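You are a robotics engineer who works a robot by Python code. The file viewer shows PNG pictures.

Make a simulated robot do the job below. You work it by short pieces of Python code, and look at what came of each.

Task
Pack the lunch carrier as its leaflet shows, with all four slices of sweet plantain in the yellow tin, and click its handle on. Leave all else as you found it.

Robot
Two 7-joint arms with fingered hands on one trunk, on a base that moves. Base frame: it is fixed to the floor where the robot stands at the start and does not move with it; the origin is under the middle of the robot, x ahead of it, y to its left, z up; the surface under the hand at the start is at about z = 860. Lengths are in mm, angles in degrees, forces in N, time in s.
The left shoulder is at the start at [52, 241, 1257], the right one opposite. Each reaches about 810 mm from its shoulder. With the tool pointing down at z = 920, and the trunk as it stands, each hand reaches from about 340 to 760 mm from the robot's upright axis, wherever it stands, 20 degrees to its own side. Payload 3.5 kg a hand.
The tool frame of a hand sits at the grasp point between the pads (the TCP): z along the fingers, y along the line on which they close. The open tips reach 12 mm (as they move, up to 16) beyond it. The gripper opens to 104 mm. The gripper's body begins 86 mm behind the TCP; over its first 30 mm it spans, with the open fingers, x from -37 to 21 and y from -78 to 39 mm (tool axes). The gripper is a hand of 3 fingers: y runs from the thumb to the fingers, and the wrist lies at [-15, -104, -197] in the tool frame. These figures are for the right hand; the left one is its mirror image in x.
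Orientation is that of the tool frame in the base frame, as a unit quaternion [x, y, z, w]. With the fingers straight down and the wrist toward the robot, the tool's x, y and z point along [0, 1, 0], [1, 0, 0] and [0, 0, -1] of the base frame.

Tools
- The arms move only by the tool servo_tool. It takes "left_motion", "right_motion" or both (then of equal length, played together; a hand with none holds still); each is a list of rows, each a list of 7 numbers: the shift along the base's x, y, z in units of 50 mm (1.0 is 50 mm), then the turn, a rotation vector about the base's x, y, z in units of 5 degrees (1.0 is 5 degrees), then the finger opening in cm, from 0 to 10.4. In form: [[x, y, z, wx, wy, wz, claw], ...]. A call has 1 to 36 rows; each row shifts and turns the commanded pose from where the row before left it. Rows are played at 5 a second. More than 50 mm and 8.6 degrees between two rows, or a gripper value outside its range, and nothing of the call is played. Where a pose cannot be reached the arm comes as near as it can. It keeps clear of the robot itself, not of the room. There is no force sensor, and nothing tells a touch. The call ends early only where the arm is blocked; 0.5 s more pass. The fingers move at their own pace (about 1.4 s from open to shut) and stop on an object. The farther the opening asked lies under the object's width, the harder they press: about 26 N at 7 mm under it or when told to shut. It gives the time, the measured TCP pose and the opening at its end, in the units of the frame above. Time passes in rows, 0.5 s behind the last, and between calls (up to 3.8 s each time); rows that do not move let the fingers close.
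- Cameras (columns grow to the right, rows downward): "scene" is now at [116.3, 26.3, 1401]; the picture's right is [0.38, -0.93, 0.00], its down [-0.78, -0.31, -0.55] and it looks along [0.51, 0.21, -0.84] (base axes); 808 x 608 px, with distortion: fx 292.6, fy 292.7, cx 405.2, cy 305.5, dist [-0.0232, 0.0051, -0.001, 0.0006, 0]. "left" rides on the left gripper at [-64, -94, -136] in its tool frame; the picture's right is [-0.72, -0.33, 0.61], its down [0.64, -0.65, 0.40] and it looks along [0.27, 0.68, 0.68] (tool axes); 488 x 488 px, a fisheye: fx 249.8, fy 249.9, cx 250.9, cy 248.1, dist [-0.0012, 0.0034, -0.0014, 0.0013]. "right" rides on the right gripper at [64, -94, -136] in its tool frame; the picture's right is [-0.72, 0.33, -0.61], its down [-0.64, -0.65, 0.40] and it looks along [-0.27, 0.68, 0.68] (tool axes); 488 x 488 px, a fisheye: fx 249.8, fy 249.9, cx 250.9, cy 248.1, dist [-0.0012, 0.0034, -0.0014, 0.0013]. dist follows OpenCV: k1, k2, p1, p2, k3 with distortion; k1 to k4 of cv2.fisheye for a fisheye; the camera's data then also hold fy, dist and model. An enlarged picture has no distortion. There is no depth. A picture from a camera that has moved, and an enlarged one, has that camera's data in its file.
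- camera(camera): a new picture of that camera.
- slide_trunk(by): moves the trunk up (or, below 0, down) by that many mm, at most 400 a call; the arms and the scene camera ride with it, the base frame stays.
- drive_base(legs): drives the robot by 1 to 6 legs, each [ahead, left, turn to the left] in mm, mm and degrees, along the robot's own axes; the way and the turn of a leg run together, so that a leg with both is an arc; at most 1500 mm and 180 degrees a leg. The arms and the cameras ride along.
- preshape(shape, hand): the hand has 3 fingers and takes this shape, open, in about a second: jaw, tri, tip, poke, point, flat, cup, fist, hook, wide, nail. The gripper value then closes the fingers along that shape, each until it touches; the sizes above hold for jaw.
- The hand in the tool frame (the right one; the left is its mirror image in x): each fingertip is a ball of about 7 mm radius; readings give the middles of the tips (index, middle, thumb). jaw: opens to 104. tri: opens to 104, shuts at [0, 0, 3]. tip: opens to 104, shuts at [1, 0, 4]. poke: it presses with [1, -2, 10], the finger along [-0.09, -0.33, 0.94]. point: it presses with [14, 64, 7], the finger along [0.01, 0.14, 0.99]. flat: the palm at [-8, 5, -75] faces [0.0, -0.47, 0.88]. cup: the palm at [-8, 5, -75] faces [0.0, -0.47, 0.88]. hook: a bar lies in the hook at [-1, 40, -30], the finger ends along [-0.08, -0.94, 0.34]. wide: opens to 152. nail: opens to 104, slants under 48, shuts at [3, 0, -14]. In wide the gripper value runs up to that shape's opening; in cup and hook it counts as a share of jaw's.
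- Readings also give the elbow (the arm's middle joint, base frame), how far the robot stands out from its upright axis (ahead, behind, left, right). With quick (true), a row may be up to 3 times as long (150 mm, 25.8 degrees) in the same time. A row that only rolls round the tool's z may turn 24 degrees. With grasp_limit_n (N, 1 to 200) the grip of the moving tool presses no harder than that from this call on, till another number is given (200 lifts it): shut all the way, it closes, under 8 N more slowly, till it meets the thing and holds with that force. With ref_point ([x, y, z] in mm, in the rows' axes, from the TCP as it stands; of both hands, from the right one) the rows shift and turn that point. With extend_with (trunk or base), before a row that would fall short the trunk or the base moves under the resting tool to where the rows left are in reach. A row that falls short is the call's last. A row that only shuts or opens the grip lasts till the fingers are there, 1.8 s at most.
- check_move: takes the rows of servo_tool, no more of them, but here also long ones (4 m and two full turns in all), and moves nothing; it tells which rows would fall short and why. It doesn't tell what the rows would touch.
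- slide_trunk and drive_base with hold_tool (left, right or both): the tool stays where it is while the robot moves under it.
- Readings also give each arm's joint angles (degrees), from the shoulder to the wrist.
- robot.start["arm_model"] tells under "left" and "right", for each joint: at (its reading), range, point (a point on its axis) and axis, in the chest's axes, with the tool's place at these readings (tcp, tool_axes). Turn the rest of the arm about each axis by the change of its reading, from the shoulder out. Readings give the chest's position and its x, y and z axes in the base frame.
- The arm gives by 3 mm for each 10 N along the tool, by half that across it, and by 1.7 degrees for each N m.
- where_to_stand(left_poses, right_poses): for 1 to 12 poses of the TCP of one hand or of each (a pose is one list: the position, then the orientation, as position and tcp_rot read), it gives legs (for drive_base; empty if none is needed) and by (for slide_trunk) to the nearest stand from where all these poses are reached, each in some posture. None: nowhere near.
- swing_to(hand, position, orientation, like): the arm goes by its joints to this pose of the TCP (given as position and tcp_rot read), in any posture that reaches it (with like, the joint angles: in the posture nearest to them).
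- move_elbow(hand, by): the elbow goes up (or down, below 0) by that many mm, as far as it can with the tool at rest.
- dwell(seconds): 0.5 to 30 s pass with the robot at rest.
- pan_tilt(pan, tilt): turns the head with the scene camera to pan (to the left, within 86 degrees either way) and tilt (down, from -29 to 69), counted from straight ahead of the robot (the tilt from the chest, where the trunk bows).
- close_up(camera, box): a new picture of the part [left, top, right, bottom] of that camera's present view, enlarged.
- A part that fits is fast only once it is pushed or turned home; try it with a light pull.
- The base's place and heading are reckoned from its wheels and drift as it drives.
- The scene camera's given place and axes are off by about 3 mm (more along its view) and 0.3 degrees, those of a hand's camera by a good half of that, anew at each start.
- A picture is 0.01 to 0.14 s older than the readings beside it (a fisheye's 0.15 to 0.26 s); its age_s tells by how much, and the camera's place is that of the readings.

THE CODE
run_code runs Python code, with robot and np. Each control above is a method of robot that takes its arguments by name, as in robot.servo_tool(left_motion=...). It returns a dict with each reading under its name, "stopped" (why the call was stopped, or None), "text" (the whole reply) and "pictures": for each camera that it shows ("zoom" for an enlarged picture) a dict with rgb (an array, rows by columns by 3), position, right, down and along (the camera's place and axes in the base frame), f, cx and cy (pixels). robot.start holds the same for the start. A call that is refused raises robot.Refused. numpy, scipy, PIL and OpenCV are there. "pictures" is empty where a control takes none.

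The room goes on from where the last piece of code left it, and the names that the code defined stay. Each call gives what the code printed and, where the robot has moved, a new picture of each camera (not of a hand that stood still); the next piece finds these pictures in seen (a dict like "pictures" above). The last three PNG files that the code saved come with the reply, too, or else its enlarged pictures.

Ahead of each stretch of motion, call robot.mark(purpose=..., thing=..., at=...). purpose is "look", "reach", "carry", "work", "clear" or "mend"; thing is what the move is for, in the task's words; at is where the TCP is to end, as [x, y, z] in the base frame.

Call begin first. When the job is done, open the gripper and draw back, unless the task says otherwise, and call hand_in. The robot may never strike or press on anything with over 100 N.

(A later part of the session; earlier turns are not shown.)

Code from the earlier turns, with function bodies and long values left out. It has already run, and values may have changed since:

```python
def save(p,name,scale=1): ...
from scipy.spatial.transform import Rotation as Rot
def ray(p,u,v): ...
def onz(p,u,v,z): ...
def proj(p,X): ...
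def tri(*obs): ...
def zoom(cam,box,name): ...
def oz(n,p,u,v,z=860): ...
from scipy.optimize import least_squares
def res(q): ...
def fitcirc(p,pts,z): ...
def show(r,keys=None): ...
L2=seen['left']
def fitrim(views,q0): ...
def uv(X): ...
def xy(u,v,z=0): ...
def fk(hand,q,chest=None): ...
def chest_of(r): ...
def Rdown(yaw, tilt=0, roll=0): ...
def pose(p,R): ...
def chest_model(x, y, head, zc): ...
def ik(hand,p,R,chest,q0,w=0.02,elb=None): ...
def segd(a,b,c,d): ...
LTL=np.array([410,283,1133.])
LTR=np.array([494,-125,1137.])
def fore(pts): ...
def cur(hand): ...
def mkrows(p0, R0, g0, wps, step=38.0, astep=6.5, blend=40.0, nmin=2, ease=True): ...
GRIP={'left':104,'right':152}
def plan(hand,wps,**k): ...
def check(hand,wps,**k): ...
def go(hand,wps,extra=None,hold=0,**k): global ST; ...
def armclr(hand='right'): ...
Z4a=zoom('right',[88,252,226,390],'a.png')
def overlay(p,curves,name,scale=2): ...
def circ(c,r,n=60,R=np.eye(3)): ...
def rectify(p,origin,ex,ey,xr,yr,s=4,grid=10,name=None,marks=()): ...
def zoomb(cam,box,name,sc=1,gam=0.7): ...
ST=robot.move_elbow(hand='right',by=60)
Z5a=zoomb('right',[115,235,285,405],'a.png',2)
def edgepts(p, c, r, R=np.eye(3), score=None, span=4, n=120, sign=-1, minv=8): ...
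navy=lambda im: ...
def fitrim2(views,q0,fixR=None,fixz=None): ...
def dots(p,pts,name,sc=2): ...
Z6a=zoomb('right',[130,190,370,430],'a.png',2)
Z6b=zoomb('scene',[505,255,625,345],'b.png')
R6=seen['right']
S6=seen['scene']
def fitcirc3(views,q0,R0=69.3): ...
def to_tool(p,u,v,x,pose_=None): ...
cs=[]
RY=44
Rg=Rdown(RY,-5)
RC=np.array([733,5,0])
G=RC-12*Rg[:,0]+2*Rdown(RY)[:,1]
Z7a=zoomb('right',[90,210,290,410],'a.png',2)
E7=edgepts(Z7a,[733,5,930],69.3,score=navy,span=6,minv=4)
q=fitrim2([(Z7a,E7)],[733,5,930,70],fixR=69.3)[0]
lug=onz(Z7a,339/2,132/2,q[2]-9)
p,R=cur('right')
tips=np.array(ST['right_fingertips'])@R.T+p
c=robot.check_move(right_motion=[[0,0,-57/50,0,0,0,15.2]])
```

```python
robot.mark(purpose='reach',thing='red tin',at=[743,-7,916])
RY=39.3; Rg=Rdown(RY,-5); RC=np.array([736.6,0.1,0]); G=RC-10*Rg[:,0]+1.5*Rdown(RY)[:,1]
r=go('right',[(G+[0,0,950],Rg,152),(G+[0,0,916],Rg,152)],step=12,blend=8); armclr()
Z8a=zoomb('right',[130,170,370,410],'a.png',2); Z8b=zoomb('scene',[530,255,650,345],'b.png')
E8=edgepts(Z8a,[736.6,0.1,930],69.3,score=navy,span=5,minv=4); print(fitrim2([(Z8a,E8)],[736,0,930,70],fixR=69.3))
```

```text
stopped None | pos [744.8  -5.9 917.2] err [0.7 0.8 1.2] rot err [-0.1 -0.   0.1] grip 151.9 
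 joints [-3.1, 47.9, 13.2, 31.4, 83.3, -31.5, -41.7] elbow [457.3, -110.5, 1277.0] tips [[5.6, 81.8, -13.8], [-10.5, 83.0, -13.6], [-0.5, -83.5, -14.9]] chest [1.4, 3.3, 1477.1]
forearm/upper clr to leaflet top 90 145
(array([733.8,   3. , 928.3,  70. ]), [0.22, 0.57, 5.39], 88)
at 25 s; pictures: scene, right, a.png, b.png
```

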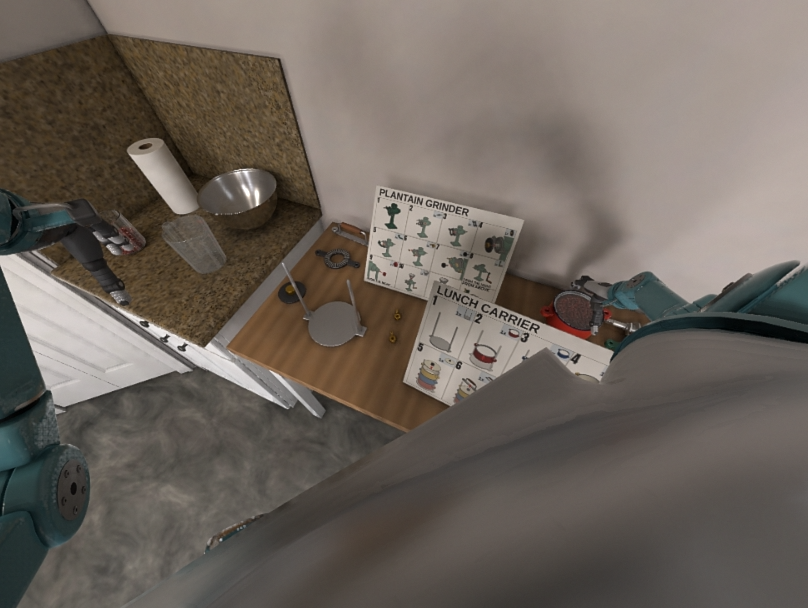

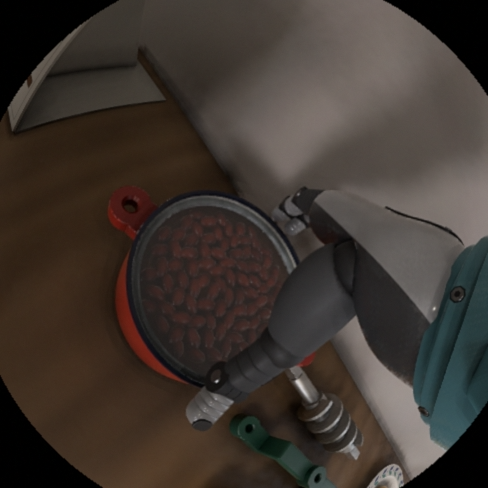

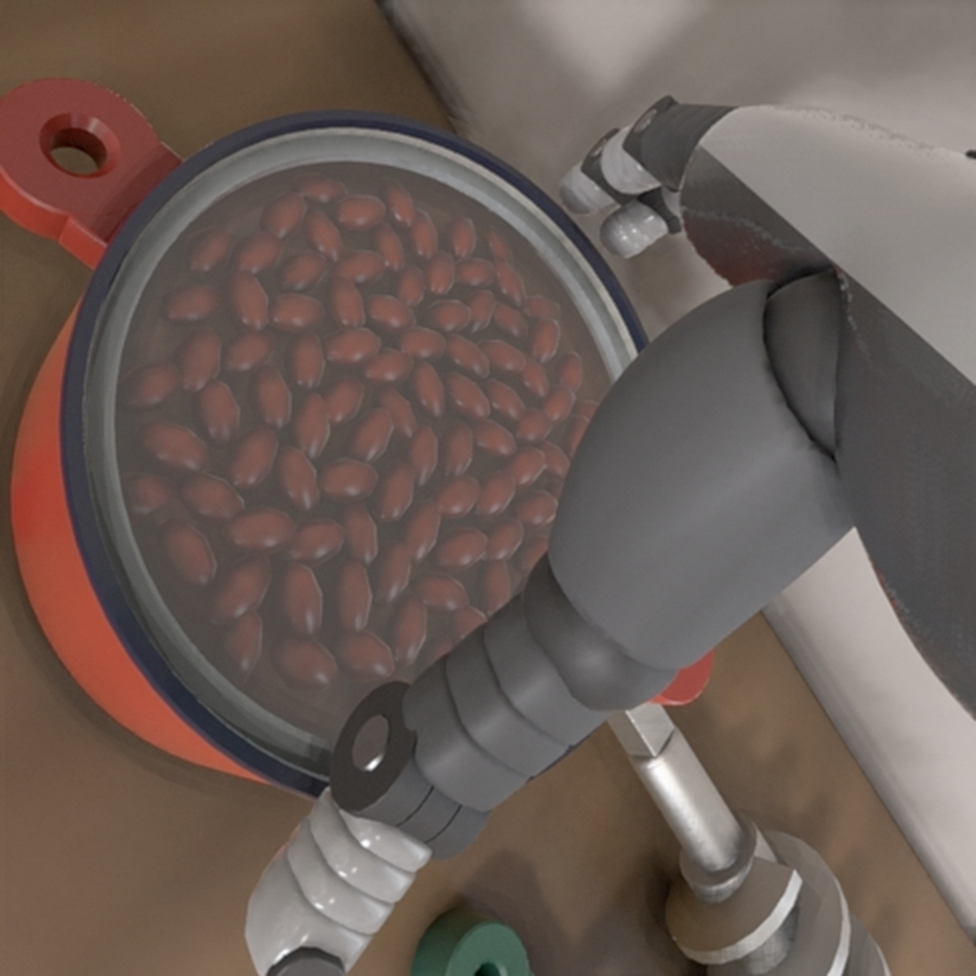

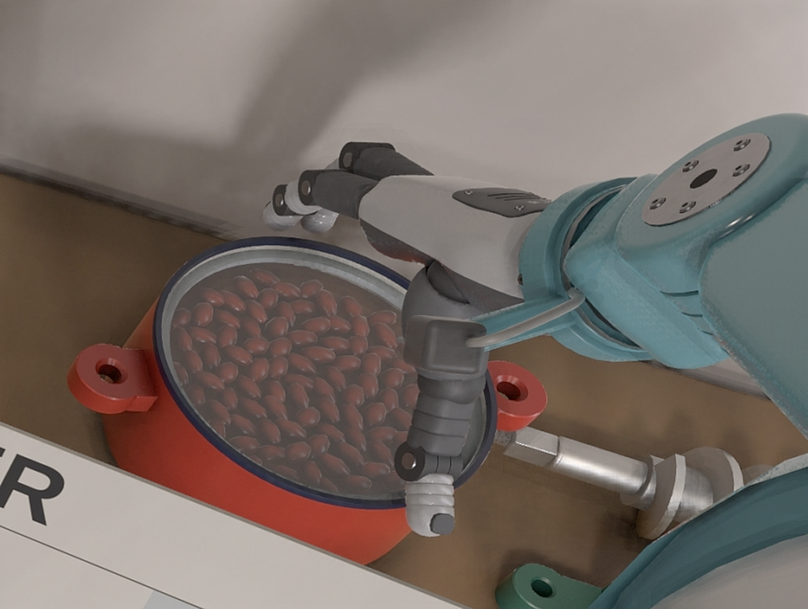

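```python
def ball(p,t,r=7,n=24):
    d=t-p['position']; d/=np.linalg.norm(d); a=np.cross(d,[0,0,1]); a/=np.linalg.norm(a); return circ(t,r,n,np.stack([a,np.cross(d,a),d],1))
p,R=cur('right'); tips=np.array(ST['right_fingertips'])@R.T+p; print(tips)
print(fitcirc3([(Z8a,E8)],[733,5,930,0,0]))
overlay(Z8a,[ball(Z8a,t) for t in tips]+[circ([736.6,0.1,930],69.3,90)],'a.png',2)
overlay(Z8b,[ball(Z8b,t) for t in tips]+[circ([736.6,0.1,930],69.3,90)],'b.png',1)
dots(Z8a,E8,'c.png')
```

```text
[[805.2  50.9 923.8]
 [816.3  39.2 923.5]
 [681.8 -58.2 939.4]]
(array([733.4,   2.5, 930.4,  -0.9,   1.1]), [0.27, 1.05, 3.06], 88)
at 25 s; pictures: a.png, b.png, c.png
```

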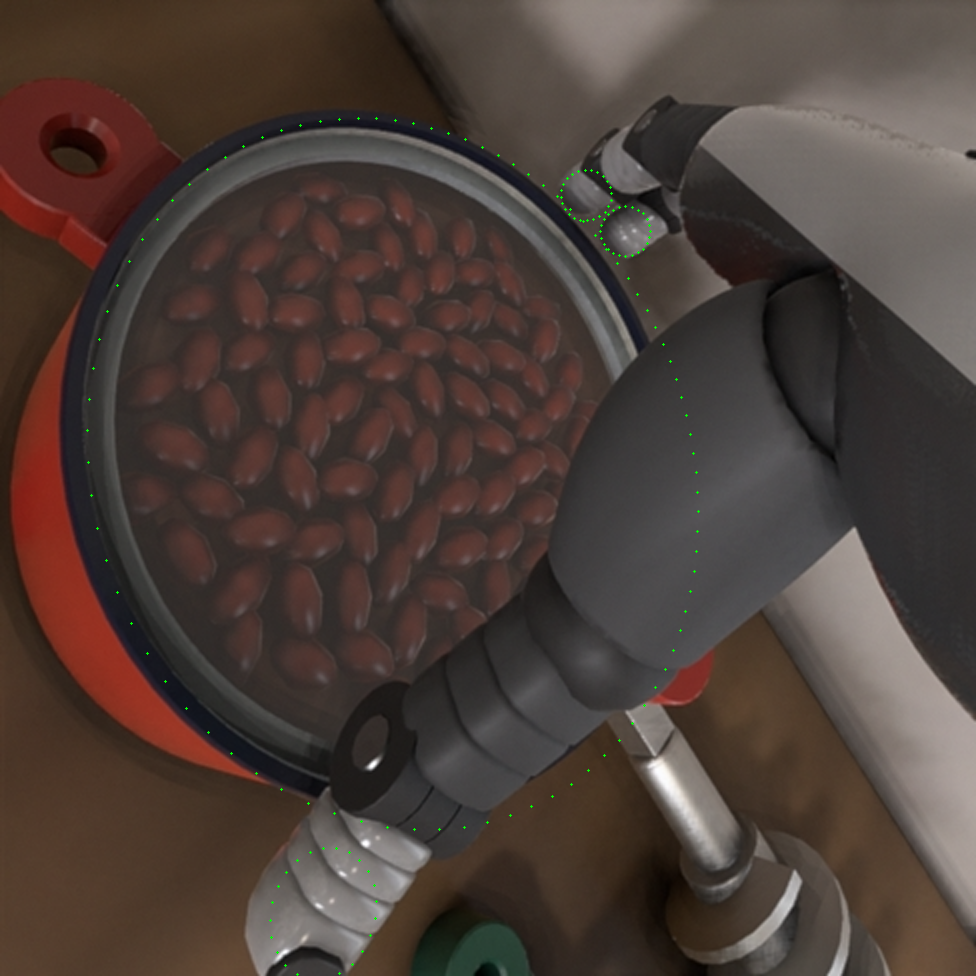

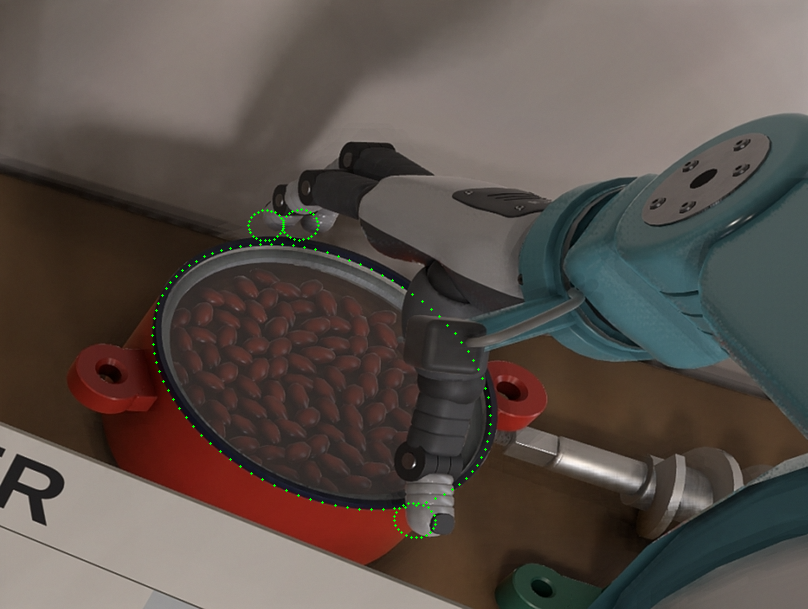

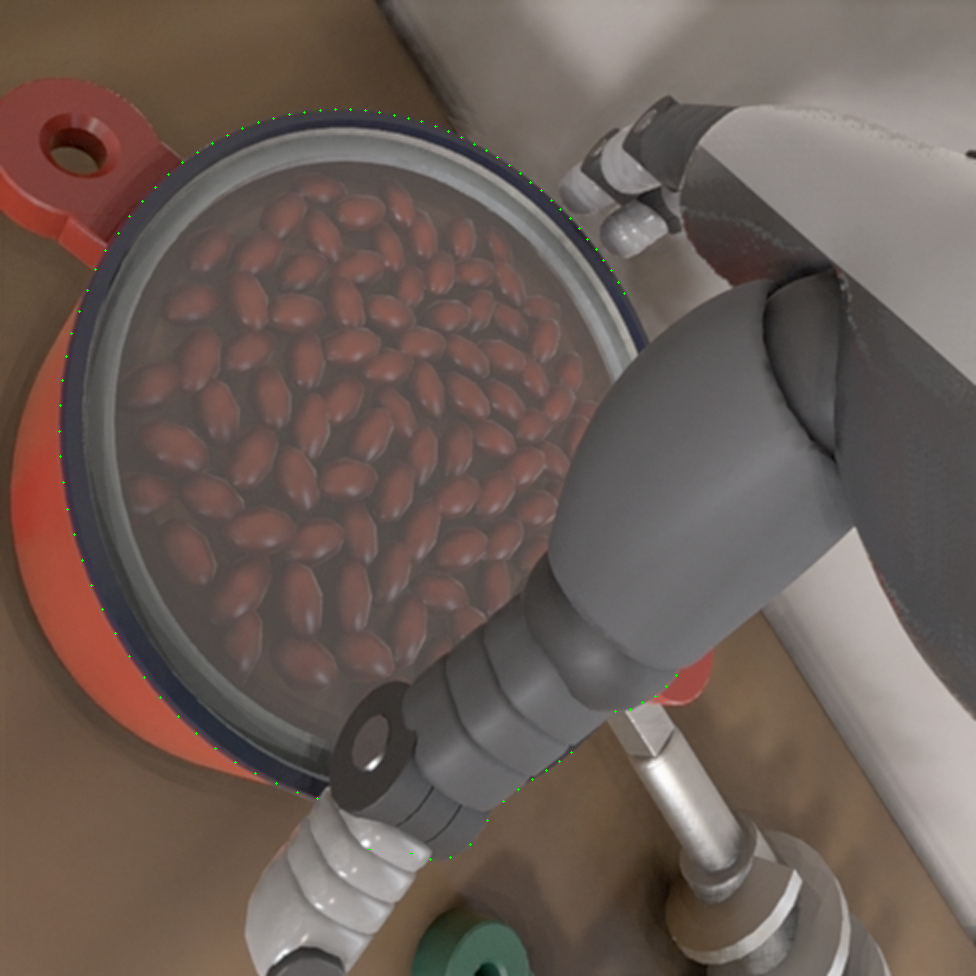

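```python
def grip(hand,g,hold=0,**k):
    global ST
    r=robot.servo_tool(**{hand+'_motion':[[0,0,0,0,0,0,g/10]]*(1+hold)},**k); ST=r; GRIP[hand]=g
    print('stopped',r['stopped'],'t',r['t'],'pos',r[hand+'_position'],'grip',r[hand+'_grip_width'],'tips',r[hand+'_fingertips']); return r
d=2*Rdown(RY)[:,0]-1.5*Rdown(RY)[:,1]+np.array([0,0,-3])
ST=robot.servo_tool(right_motion=[[*(d/50),0,0,0,15.2],[0,0,0,0,0,0,15.2],[0,0,0,0,0,0,12.6],[0,0,0,0,0,0,12.6],[0,0,0,0,0,0,12.6]]); GRIP['right']=126
show(ST,['right_pos','right_grip','right_fing','right_tcp'])
Z9a=zoomb('right',[100,170,350,440],'a.png',2); Z9b=zoomb('scene',[530,255,650,345],'b.png')
```

```text
stopped None
right_position [745.2, -4.9, 921.2]
right_tcp_rot [0.429, 0.902, -0.047, -0.02]
right_grip_width 127.2
right_fingertips [[6.5, 63.7, -1.8], [-11.5, 61.9, -1.0], [0.6, -59.2, 0.6]]
at 27 s; pictures: scene, right, a.png, b.png
```

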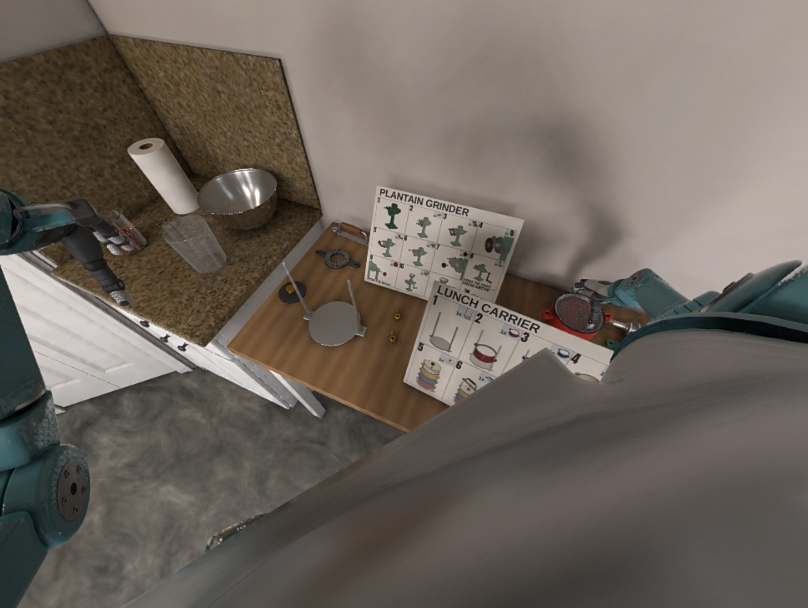

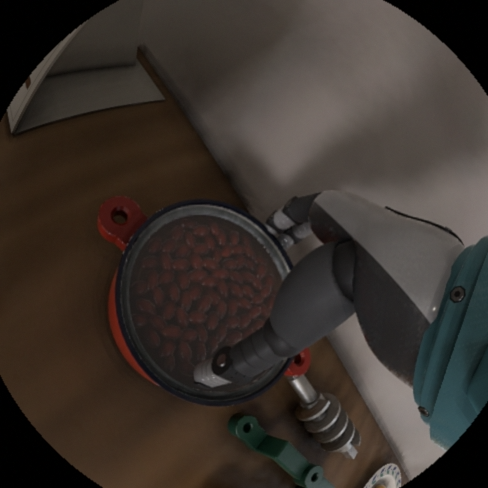

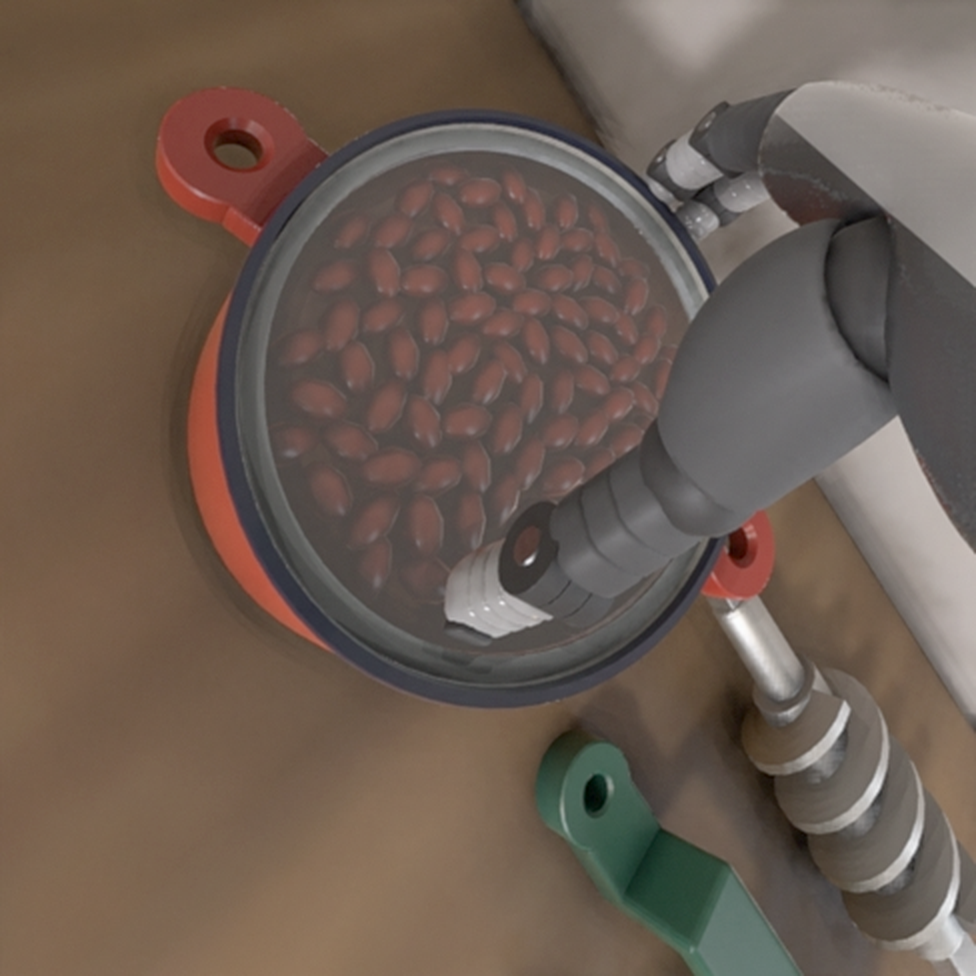

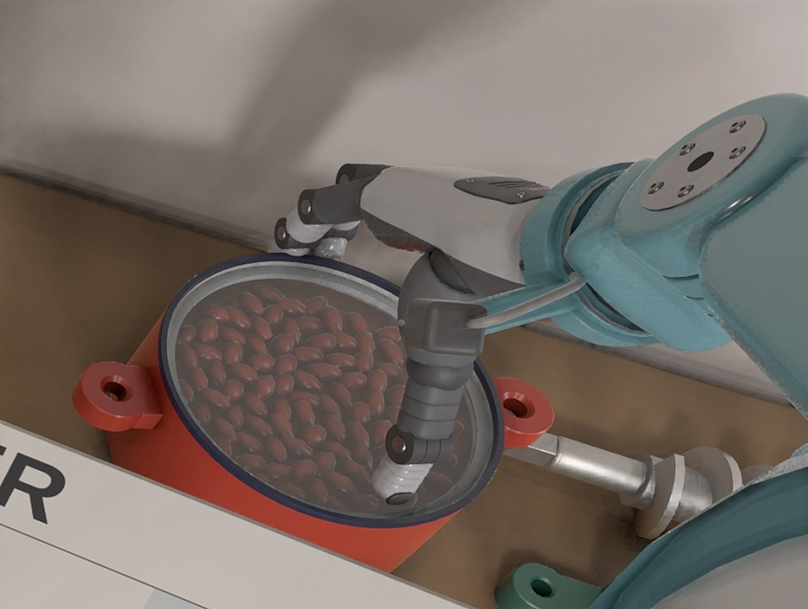

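```python
p,R=cur('right'); tips=np.array(ST['right_fingertips'])@R.T+p; print(tips, np.degrees(Rot.from_matrix(R@Rg.T).as_rotvec()))
E9=edgepts(Z9a,[726,-4,930],69.3,score=navy,span=7,minv=4)
E9=np.array([e for e in E9 if not (e[0]>335 and 140<e[1]<275)])
print(fitrim2([(Z9a,E9)],[726,-4,930,70],fixR=69.3),fitcirc3([(Z9a,E9)],[726,-4,930,0,0]))
E9s=edgepts(Z9b,[727,-3,930],69.3,score=navy,span=7,minv=4)
print(fitrim2([(Z9b,E9s)],[726,-4,930,70],fixz=930),fitcirc3([(Z9b,E9s)],[726,-4,930,0,0]))
Z9c=zoomb('right',[175,325,265,415],'c.png',2)
overlay(Z9c,[ball(Z9c,t,7,40) for t in tips],'a.png',2)
Z9d=zoomb('scene',[570,305,610,340],'b.png')
```

```text
[[790.4  40.2 916.5]
 [800.3  25.1 915.9]
 [699.1 -41.6 926.6]] [-0.7  0.5 -0.2]
(array([728. ,  -2.2, 930.5,  70. ]), [0.15, 0.22, 0.35], 92) (array([728. ,  -2.1, 930.5,  -0.1,  -0. ]), [0.15, 0.21, 0.26], 92)
(array([731.4,  -5.5, 931.1,  70.8]), [0.34, 0.6, 1.19], 92) (array([720.6,  -4.5, 941.8,   0.2,  -1.2]), [0.08, 0.21, 0.69], 92)
at 27 s; pictures: c.png, a.png, b.png
```

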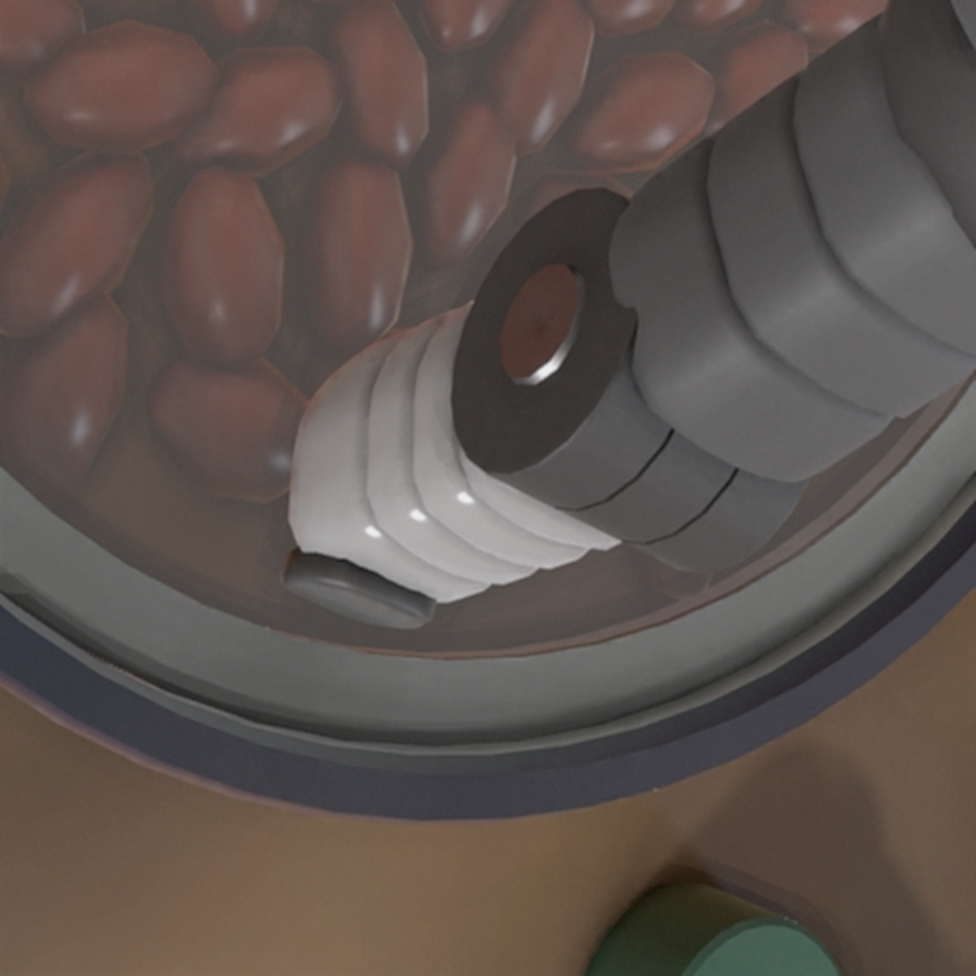

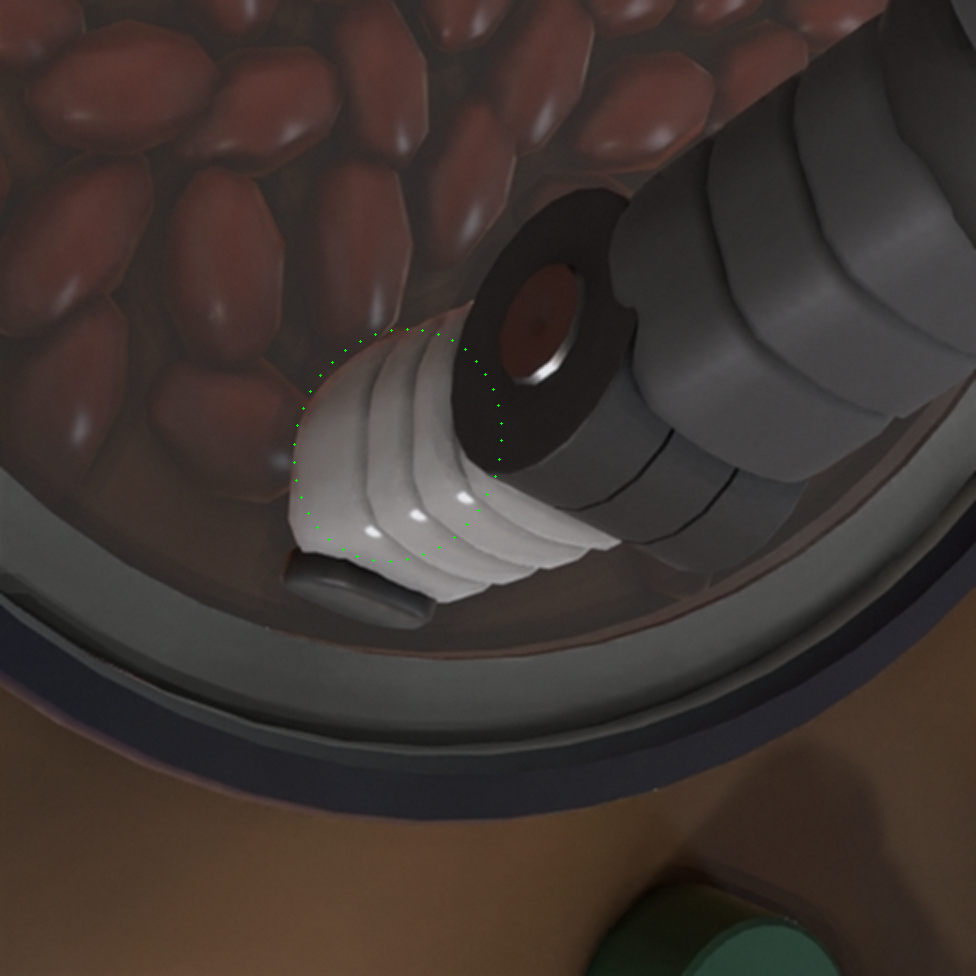

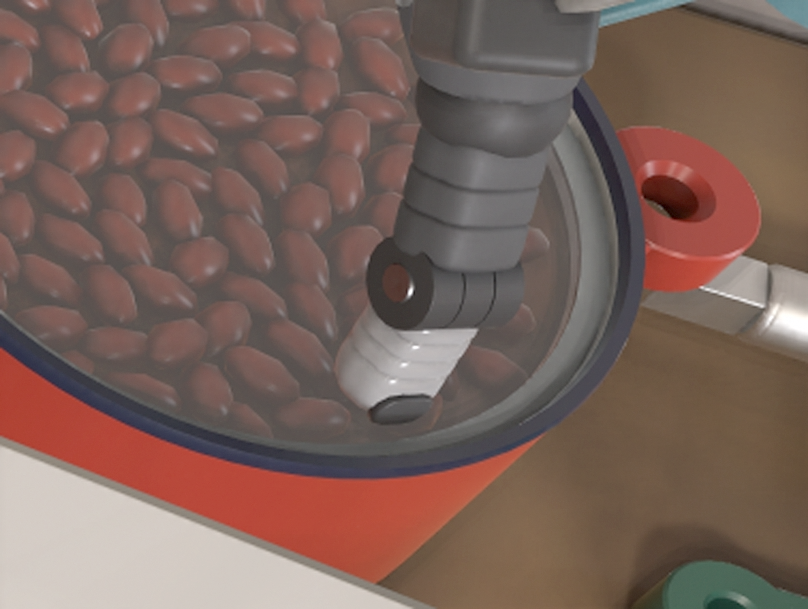

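```python
gray=lambda im:(im[...,1]+im[...,2])/2
for nm,Z,c in (('4',Z4a,[690.2,73.4,930]),('7',Z7a,[736.6,0.1,929.7]),('9',Z9a,[728,-2.2,930.5])):
    E=edgepts(Z,[c[0],c[1],922],61.5,score=gray,span=2.5,sign=1,minv=5)
    rays=[ray(Z,u,v) for u,v in E[:,:2]];O=np.array([o for o,d in rays]);D=np.array([d for o,d in rays])
    s=least_squares(lambda q:np.linalg.norm((O+D*((q[0]-O[:,2])/D[:,2])[:,None])[:,:2]-c[:2],axis=1)-q[1],[922,61],loss='cauchy',f_scale=.2); print(nm,'gasket inner edge z,r',s.x,len(E),np.median(abs(s.fun)))
print('leaflet foot',uv(onz(L2,478,254,862)),uv(onz(L2,355,402,862)))
RC=np.array([728,-2.2,0]); 
nl=onz(Z9a,235/2,143/2,921.5); fl=onz(Z9a,738/2,545/2,921.5); print(nl,fl,np.linalg.norm(nl-fl),np.degrees(np.arctan2(*(nl-fl)[[1,0]])))
ch=chest_of(ST); q=np.array(ST['right_joint angles'])
for yaw,t,P in ((39,-10,[735,-3,965]),(0,-25,[720,-10,990]),(-45,-32,[700,-25,990]),(-90,-33,[685,-35,990]),(-141,-33,[675,-45,980]),(-141,-33,[675,-45,922]),(-141,-33,[675,-45,1100]),(-141,-33,[650,-25,1230])):
    q,err,pts=ik('right',np.array(P,float),Rdown(yaw,t),ch,q)
    print(yaw,t,P,'err %.1f'%err,q.round(0),'elbow',pts[3],'wrist',pts[5],'clr %.0f'%segd(*fore(pts),LTL,LTR))
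```

```text
4 gasket inner edge z,r [922.7  60.8] 120 0.1234783331549636
7 gasket inner edge z,r [922.5  60.5] 103 0.12635174730440468
9 gasket inner edge z,r [922.6  60.8] 96 0.27343542335283644
leaflet foot [ 473.3 -277.1  862. ] [516.  142.9 862. ]
[674.   63.5 921.5] [777.6 -68.  921.5] 167.44602519133903 128.24012147117503
39 -10 [735, -3, 965] err 0.0 [-17.  55.  14.  52.  73. -38. -14.] elbow [ 463.2 -156.1 1306.5] wrist [ 691.2  -57.9 1177.4] clr 130
0 -25 [720, -10, 990] err 0.0 [-13.  59.  10.  54.  60. -59.  36.] elbow [ 480.  -142.6 1323.5] wrist [ 708.7  -25.1 1212.9] clr 159
-45 -32 [700, -25, 990] err 0.0 [-19.  56.  20.  58.  59. -70.  79.] elbow [ 467.3 -161.9 1316. ] wrist [ 700.6  -46.9 1212.6] clr 149
-90 -33 [685, -35, 990] err 0.0 [-25.  48.  32.  69.  51. -79. 125.] elbow [ 435.8 -185.6 1292.5] wrist [ 669.9  -54.8 1212.3] clr 123
-141 -33 [675, -45, 980] err 0.0 [-19.  38.  39.  74.  41. -87. 172.] elbow [ 405.1 -170.4 1254.9] wrist [ 650.   -45.7 1202.3] clr 85
-141 -33 [675, -45, 922] err 0.0 [-13.  37.  34.  59.  38. -78. 167.] elbow [ 407.3 -142.9 1244.1] wrist [ 650.   -45.7 1144.3] clr 56
-141 -33 [675, -45, 1100] err 0.0 [ -18.   38.   54.   92.   38. -112.  172.] elbow [ 408.3 -171.1 1257.8] wrist [ 650.   -45.7 1322.3] clr 123
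-141 -33 [650, -25, 1230] err 56.6 [ -35.   47.   68.  102.   62. -115.  172.] elbow [ 430.2 -223.2 1319.3] wrist [ 639.1  -75.5 1432.8] clr 207
at 27 s; pictures: none, as the robot has not moved
```

```python
LTL=np.array([405,291,1133.]);LTR=np.array([496,-115,1137.])
p,R=cur('right'); q=np.array(ST['right_joint angles']); dd=np.array([np.cos(np.radians(205.7)),np.sin(np.radians(205.7)),0])
for s in (0,30,58):
    q,err,pts=ik('right',p+dd*s+[0,0,3],R,ch,q)
    print(s,'err %.1f'%err,q.round(0),'elbow',pts[3],'wrist',pts[5],'clr %.0f'%segd(*fore(pts),LTL,LTR))
C2=RC+dd*52; P=C2+68*Rdown(38.2)[:,1]+[0,0,922]; print(uv(P))
for zc in (1400,1370,1340):
    q2,err,pts=ik('right',P,Rdown(38.2,-33),chest_model(-1,-1,71.8,zc),q)
    print(zc,'err %.1f'%err,q2.round(0),'elbow',pts[3],'wrist',pts[5],'clr %.0f'%segd(*fore(pts),LTL,LTR))
```

```text
0 err 0.0 [ -4.  49.  12.  34.  81. -32. -36.] elbow [ 458.1 -115.5 1282. ] wrist [ 689.2  -68.8 1131.1] clr 95
30 err 0.0 [-18.  49.  15.  50.  76. -30. -23.] elbow [ 441.4 -161.7 1283.4] wrist [ 662.1  -81.8 1131.1] clr 89
58 err 0.0 [-28.  47.  18.  60.  71. -28. -14.] elbow [ 426.5 -192.1 1287.4] wrist [ 636.9  -93.9 1131.1] clr 84
[ 705.8 -204.4  922. ]
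1400 err 1.2 [ 32.  55.  -2.  12.  53. -64. -27.] elbow [ 507.2  -13.2 1265.4] wrist [ 757.8   17.5 1144.8] clr 114
1370 err 0.0 [ 14.  61.   1.  35.  63. -71. -15.] elbow [ 506.4  -64.7 1231. ] wrist [ 759.4   17.7 1144.3] clr 85
1340 err 0.0 [  5.  66.   4.  45.  69. -73.  -9.] elbow [ 511.3  -89.1 1217.4] wrist [ 759.4   17.7 1144.3] clr 76
at 27 s; pictures: none, as the robot has not moved
```

```python
robot.mark(purpose='mend',thing='red tin',at=[693,-30,975])
def rowsd(ds,g): return [[*(np.array(d,float)/50),0,0,0,g/10] for d in ds]
ds=[[0,0,5],[0,0,4.5],[0,0,0],dd*4,dd*8,dd*10,dd*10,dd*10,dd*9,dd*5,dd*2,[0,0,6]-dd*2,[0,0,14]-dd*1,[0,0,20],[0,0,12]]
ST=robot.servo_tool(right_motion=rowsd(ds,126)); show(ST,['right_']); armclr()
Z10=zoomb('right',[90,210,310,430],'a.png',2)
```

```text
stopped None
right_position [693.9, -29.8, 975.9]
right_tcp_rot [0.429, 0.902, -0.04, -0.016]
right_grip_width 126.2
right_fingertips [[5.9, 69.0, -4.2], [-11.2, 70.4, -1.8], [0.4, -70.3, -4.8]]
right_joint angles [-42.4, 52.2, 23.8, 73.9, 67.1, -28.1, 1.3]
right_elbow [436.6, -225.8, 1331.0]
forearm/upper clr to leaflet top 123 230
at 31 s; pictures: scene, right, a.png
```

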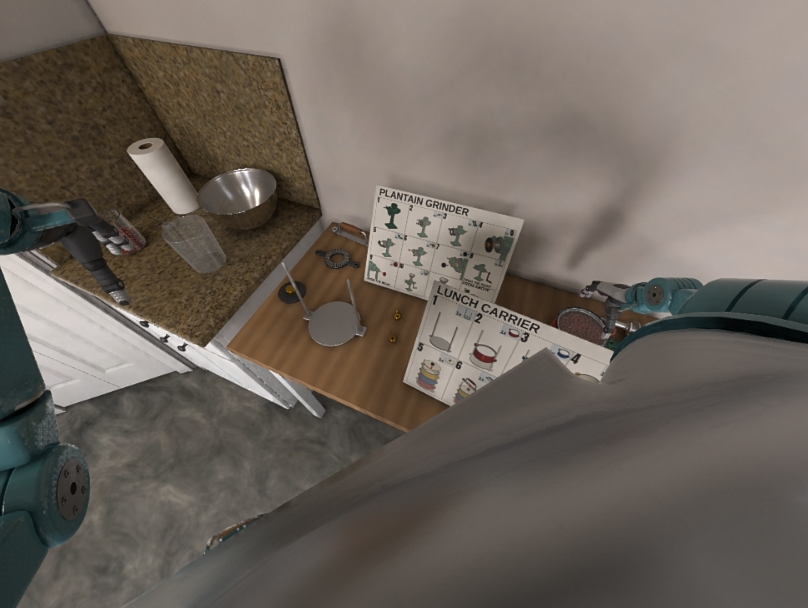

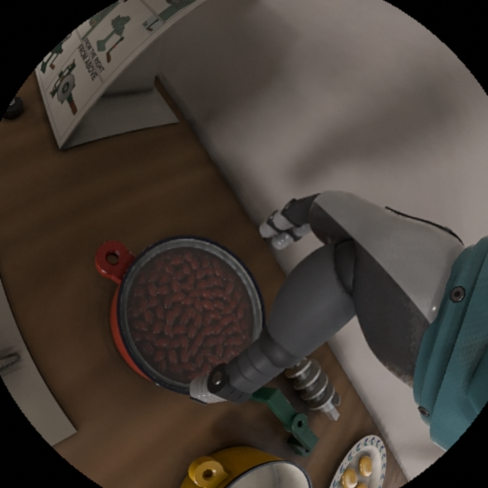

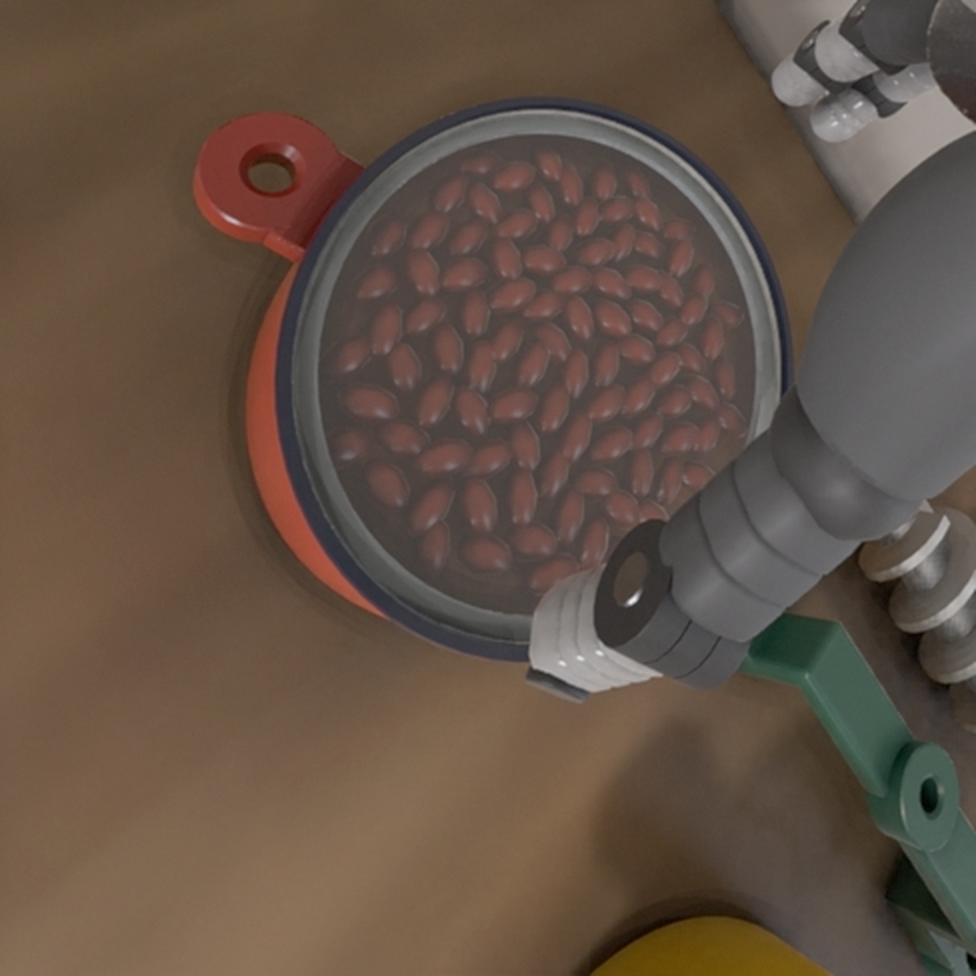

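```python
E10=edgepts(Z10,[681,-25,930],69.3,score=navy,span=9,minv=4)
q=fitrim2([(Z10,E10)],[681,-25,930,70],fixR=69.3); print(q); q=q[0]
lug=onz(Z10,268/2,168/2,q[2]-12); ang=np.degrees(np.arctan2(*(lug[:2]-q[:2])[::-1])); print('lug',lug,np.linalg.norm(lug[:2]-q[:2]),ang)
RC=np.array([q[0],q[1],0]); RY=ang-90; RZ=q[2]
P=RC+67.8*Rdown(RY)[:,1]; print(P,uv(P))
robot.mark(purpose='reach',thing='red tin',at=[float(P[0]),float(P[1]),925])
ST=robot.preshape(shape='jaw',hand='right'); GRIP['right']=104
ST=robot.slide_trunk(by=-110,hold_tool='right'); show(ST,['right_','chest','left_pos']); armclr()
Rg=Rdown(RY,-33); W=[(P+[0,0,968],Rg,30)]
c=check('right',W+[(P+[0,0,922],Rg,30)],step=20,astep=4)
```

```text
(array([681.8, -31.2, 930.6,  70. ]), [0.11, 0.19, 0.25], 92)
lug [622.5  30.7 918.6] 85.73093523529715 133.7580447000668
[730.8  15.7   0. ] [ 701.7 -204.8    0. ]
stopped None
left_position [-6.4, 566.8, 1188.6]
right_position [693.5, -28.6, 977.0]
right_tcp_rot [0.429, 0.902, -0.04, -0.017]
right_grip_width 96.0
right_fingertips [[6.2, 58.7, 1.4], [-11.8, 59.2, 3.5], [0.2, -58.9, 1.6]]
right_joint angles [-62.5, 51.9, 49.4, 93.0, 67.7, -39.9, 8.5]
right_elbow [431.6, -261.1, 1277.3]
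chest position [3.1, 11.0, 1370.0]
chest axes [[0.3145, 0.9487, -0.0342], [-0.9492, 0.3146, 0.0], [0.0107, 0.0324, 0.9994]]
forearm/upper clr to leaflet top 116 214
11 rows: every row is in reach
right fingertips at the last pose, as now bent (base frame): [[762.0, 54.0, 887.0], [773.0, 41.0, 885.0], [695.0, -19.0, 952.0]]
at 34 s; pictures: scene, right, left
```

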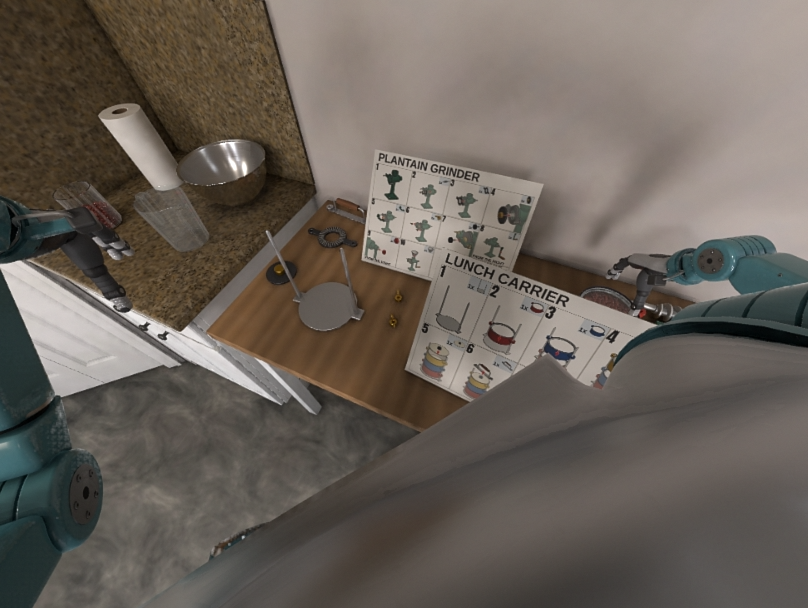

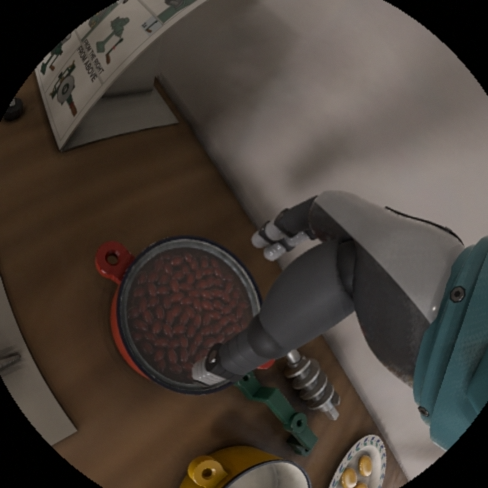

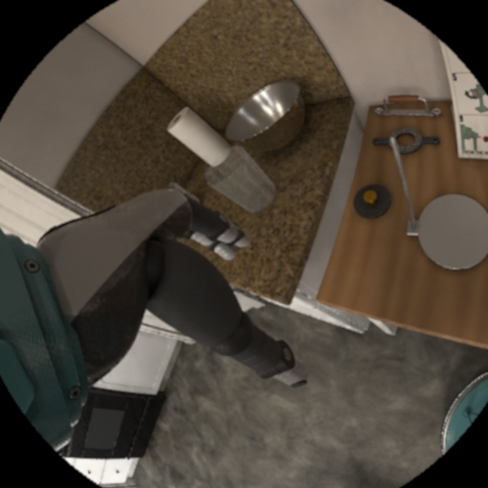

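```python
r=go('right',[(P+[0,0,968],Rg,26)],step=20,astep=4,hold=1); armclr()
p,R=cur('right'); tips=np.array(ST['right_fingertips'])@R.T+p; print(tips)
Z11=zoomb('right',[90,210,330,450],'a.png',2)
```

```text
stopped None | pos [731.7  17.  965.6] err [ 0.9  1.3 -2.4] rot err [-0.  -0.2  0.4] grip 26.6 
 joints [3.6, 73.7, -11.5, 49.8, 84.1, -68.1, -10.0] elbow [521.2, -108.3, 1277.4] tips [[6.3, 20.4, 3.4], [-11.5, 20.4, 3.7], [-0.3, -20.7, 2.9]] chest [3.6, 11.6, 1366.3]
forearm/upper clr to leaflet top 142 142
[[738.3  32.1 951.7]
 [750.6  19.3 951.5]
 [718.3   3.6 974.4]]
at 39 s; pictures: scene, right, a.png
```

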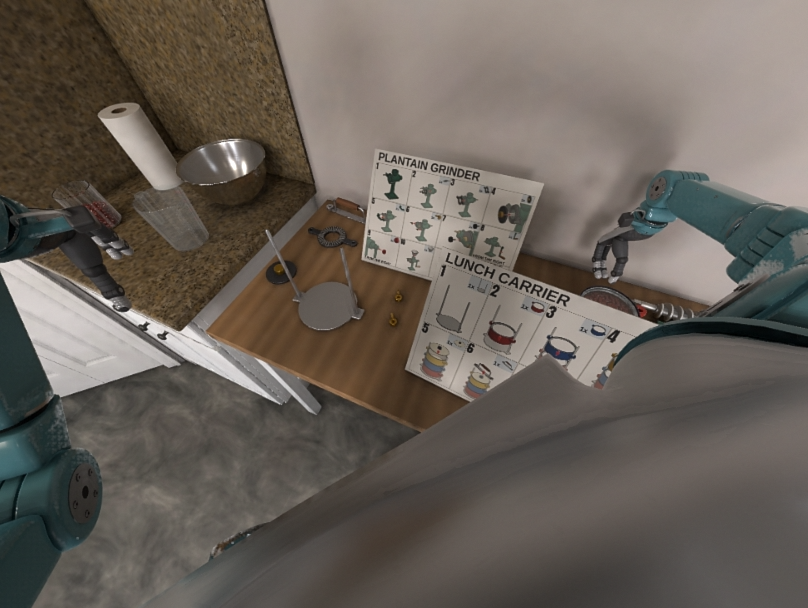

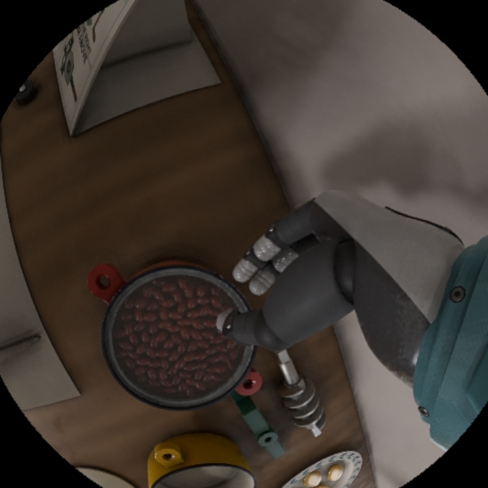

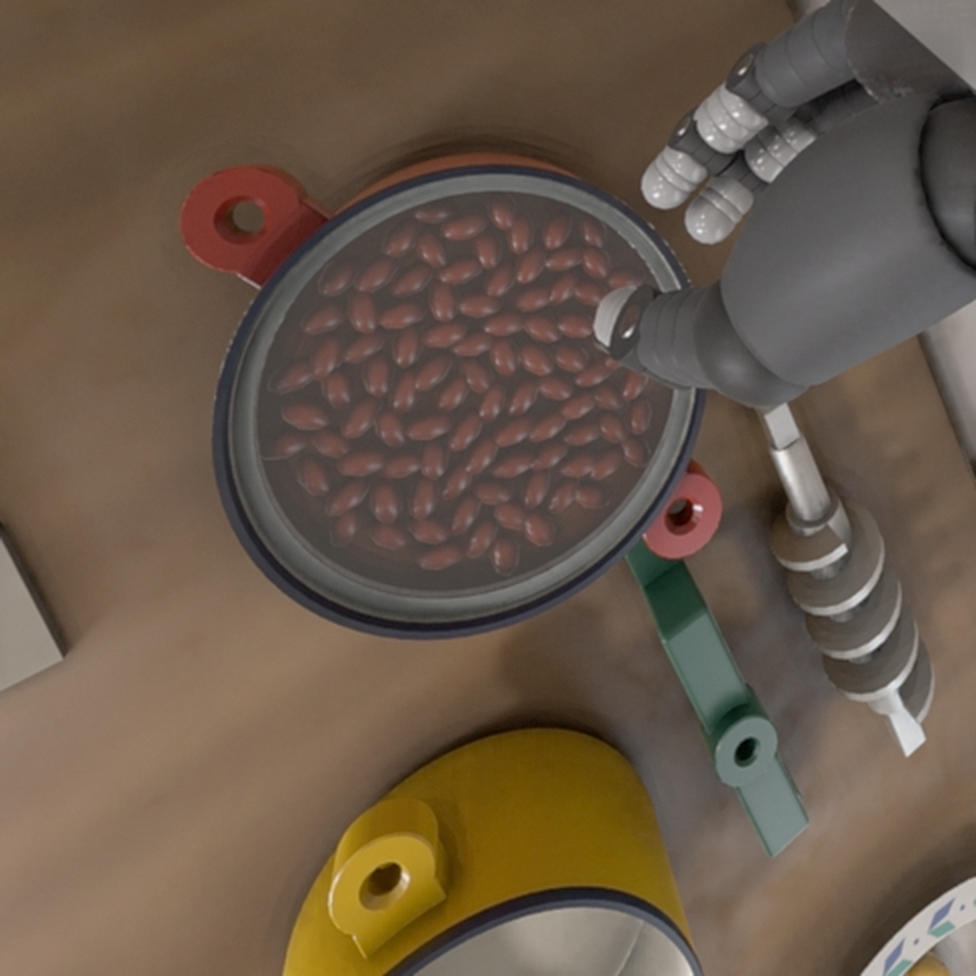

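```python
def tinfit(Z,c0,span=7,R=np.eye(3),excl=None,free=False,q0=(0,0)):
    E=edgepts(Z,c0,69.3,R=R,score=navy,span=span,minv=4)
    if excl is not None: E=np.array([e for e in E if not excl(e[0],e[1])])
    if free: q,a,n=fitcirc3([(Z,E)],[*c0,*q0])
    else: q,a,n=fitrim2([(Z,E)],[*c0,70],fixR=69.3)
    print('rim',q,a,n); return q,E
q,E=tinfit(Z11,[681.8,-31.2,930],excl=lambda u,v:u>325 and 135<v<200)
a=onz(Z11,242/2,217/2,q[2]-12); b=onz(Z11,683/2,513/2,q[2]-12); ang=np.degrees(np.arctan2(*(a-b)[[1,0]])); print(a,b,(a+b)/2,np.linalg.norm(a-b),ang)
RC=np.array([q[0],q[1],0]); RY=ang-90; Rg=Rdown(RY,-33)
P=RC+69.6*Rdown(RY)[:,1]+[0,0,q[2]+0.5-5]; print(P)
r=go('right',[(P+[0,0,22],Rg,26),(P,Rg,26)],step=9,blend=6); armclr()
p,R=cur('right'); tips=np.array(ST['right_fingertips'])@R.T+p; print(tips)
Z12=zoomb('right',[90,220,330,460],'a.png',2); Z12b=zoomb('right',[200,250,290,340],'b.png',2); Z12s=zoomb('scene',[560,240,680,330],'c.png')
q,E=tinfit(Z12,[*RC[:2],930],excl=lambda u,v:u>280 and 100<v<200); print(np.linalg.norm(tips[:,:2]-q[:2],axis=1),tips[:,2]-q[2])
```

```text
rim [684.6 -29.3 928.8  70. ] [0.06, 0.16, 0.26] 107
[625.6  32.6 916.8] [743.9 -90.4 916.8] [684.7 -28.9 916.8] 170.59475719816027 133.8938477484111
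[734.7  19.  924.3]
stopped None | pos [733.6  18.8 926.7] err [-1.1 -0.2  2.4] rot err [-0.3  0.2 -0.1] grip 26.6 
 joints [15.8, 65.9, -16.1, 37.5, 77.1, -67.6, -16.4] elbow [513.2, -71.9, 1244.1] tips [[6.3, 20.4, 3.4], [-11.5, 20.4, 3.7], [-0.3, -20.7, 2.9]] chest [3.6, 11.6, 1366.3]
forearm/upper clr to leaflet top 107 112
[[740.2  33.8 912.6]
 [752.4  20.9 912.4]
 [720.2   5.5 935.7]]
rim [683.9 -29.3 927.6  70. ] [0.12, 0.22, 0.33] 99
[84.6 84.9 50.3] [-15.  -15.2   8. ]
at 41 s; pictures: scene, right, a.png, b.png, c.png
```

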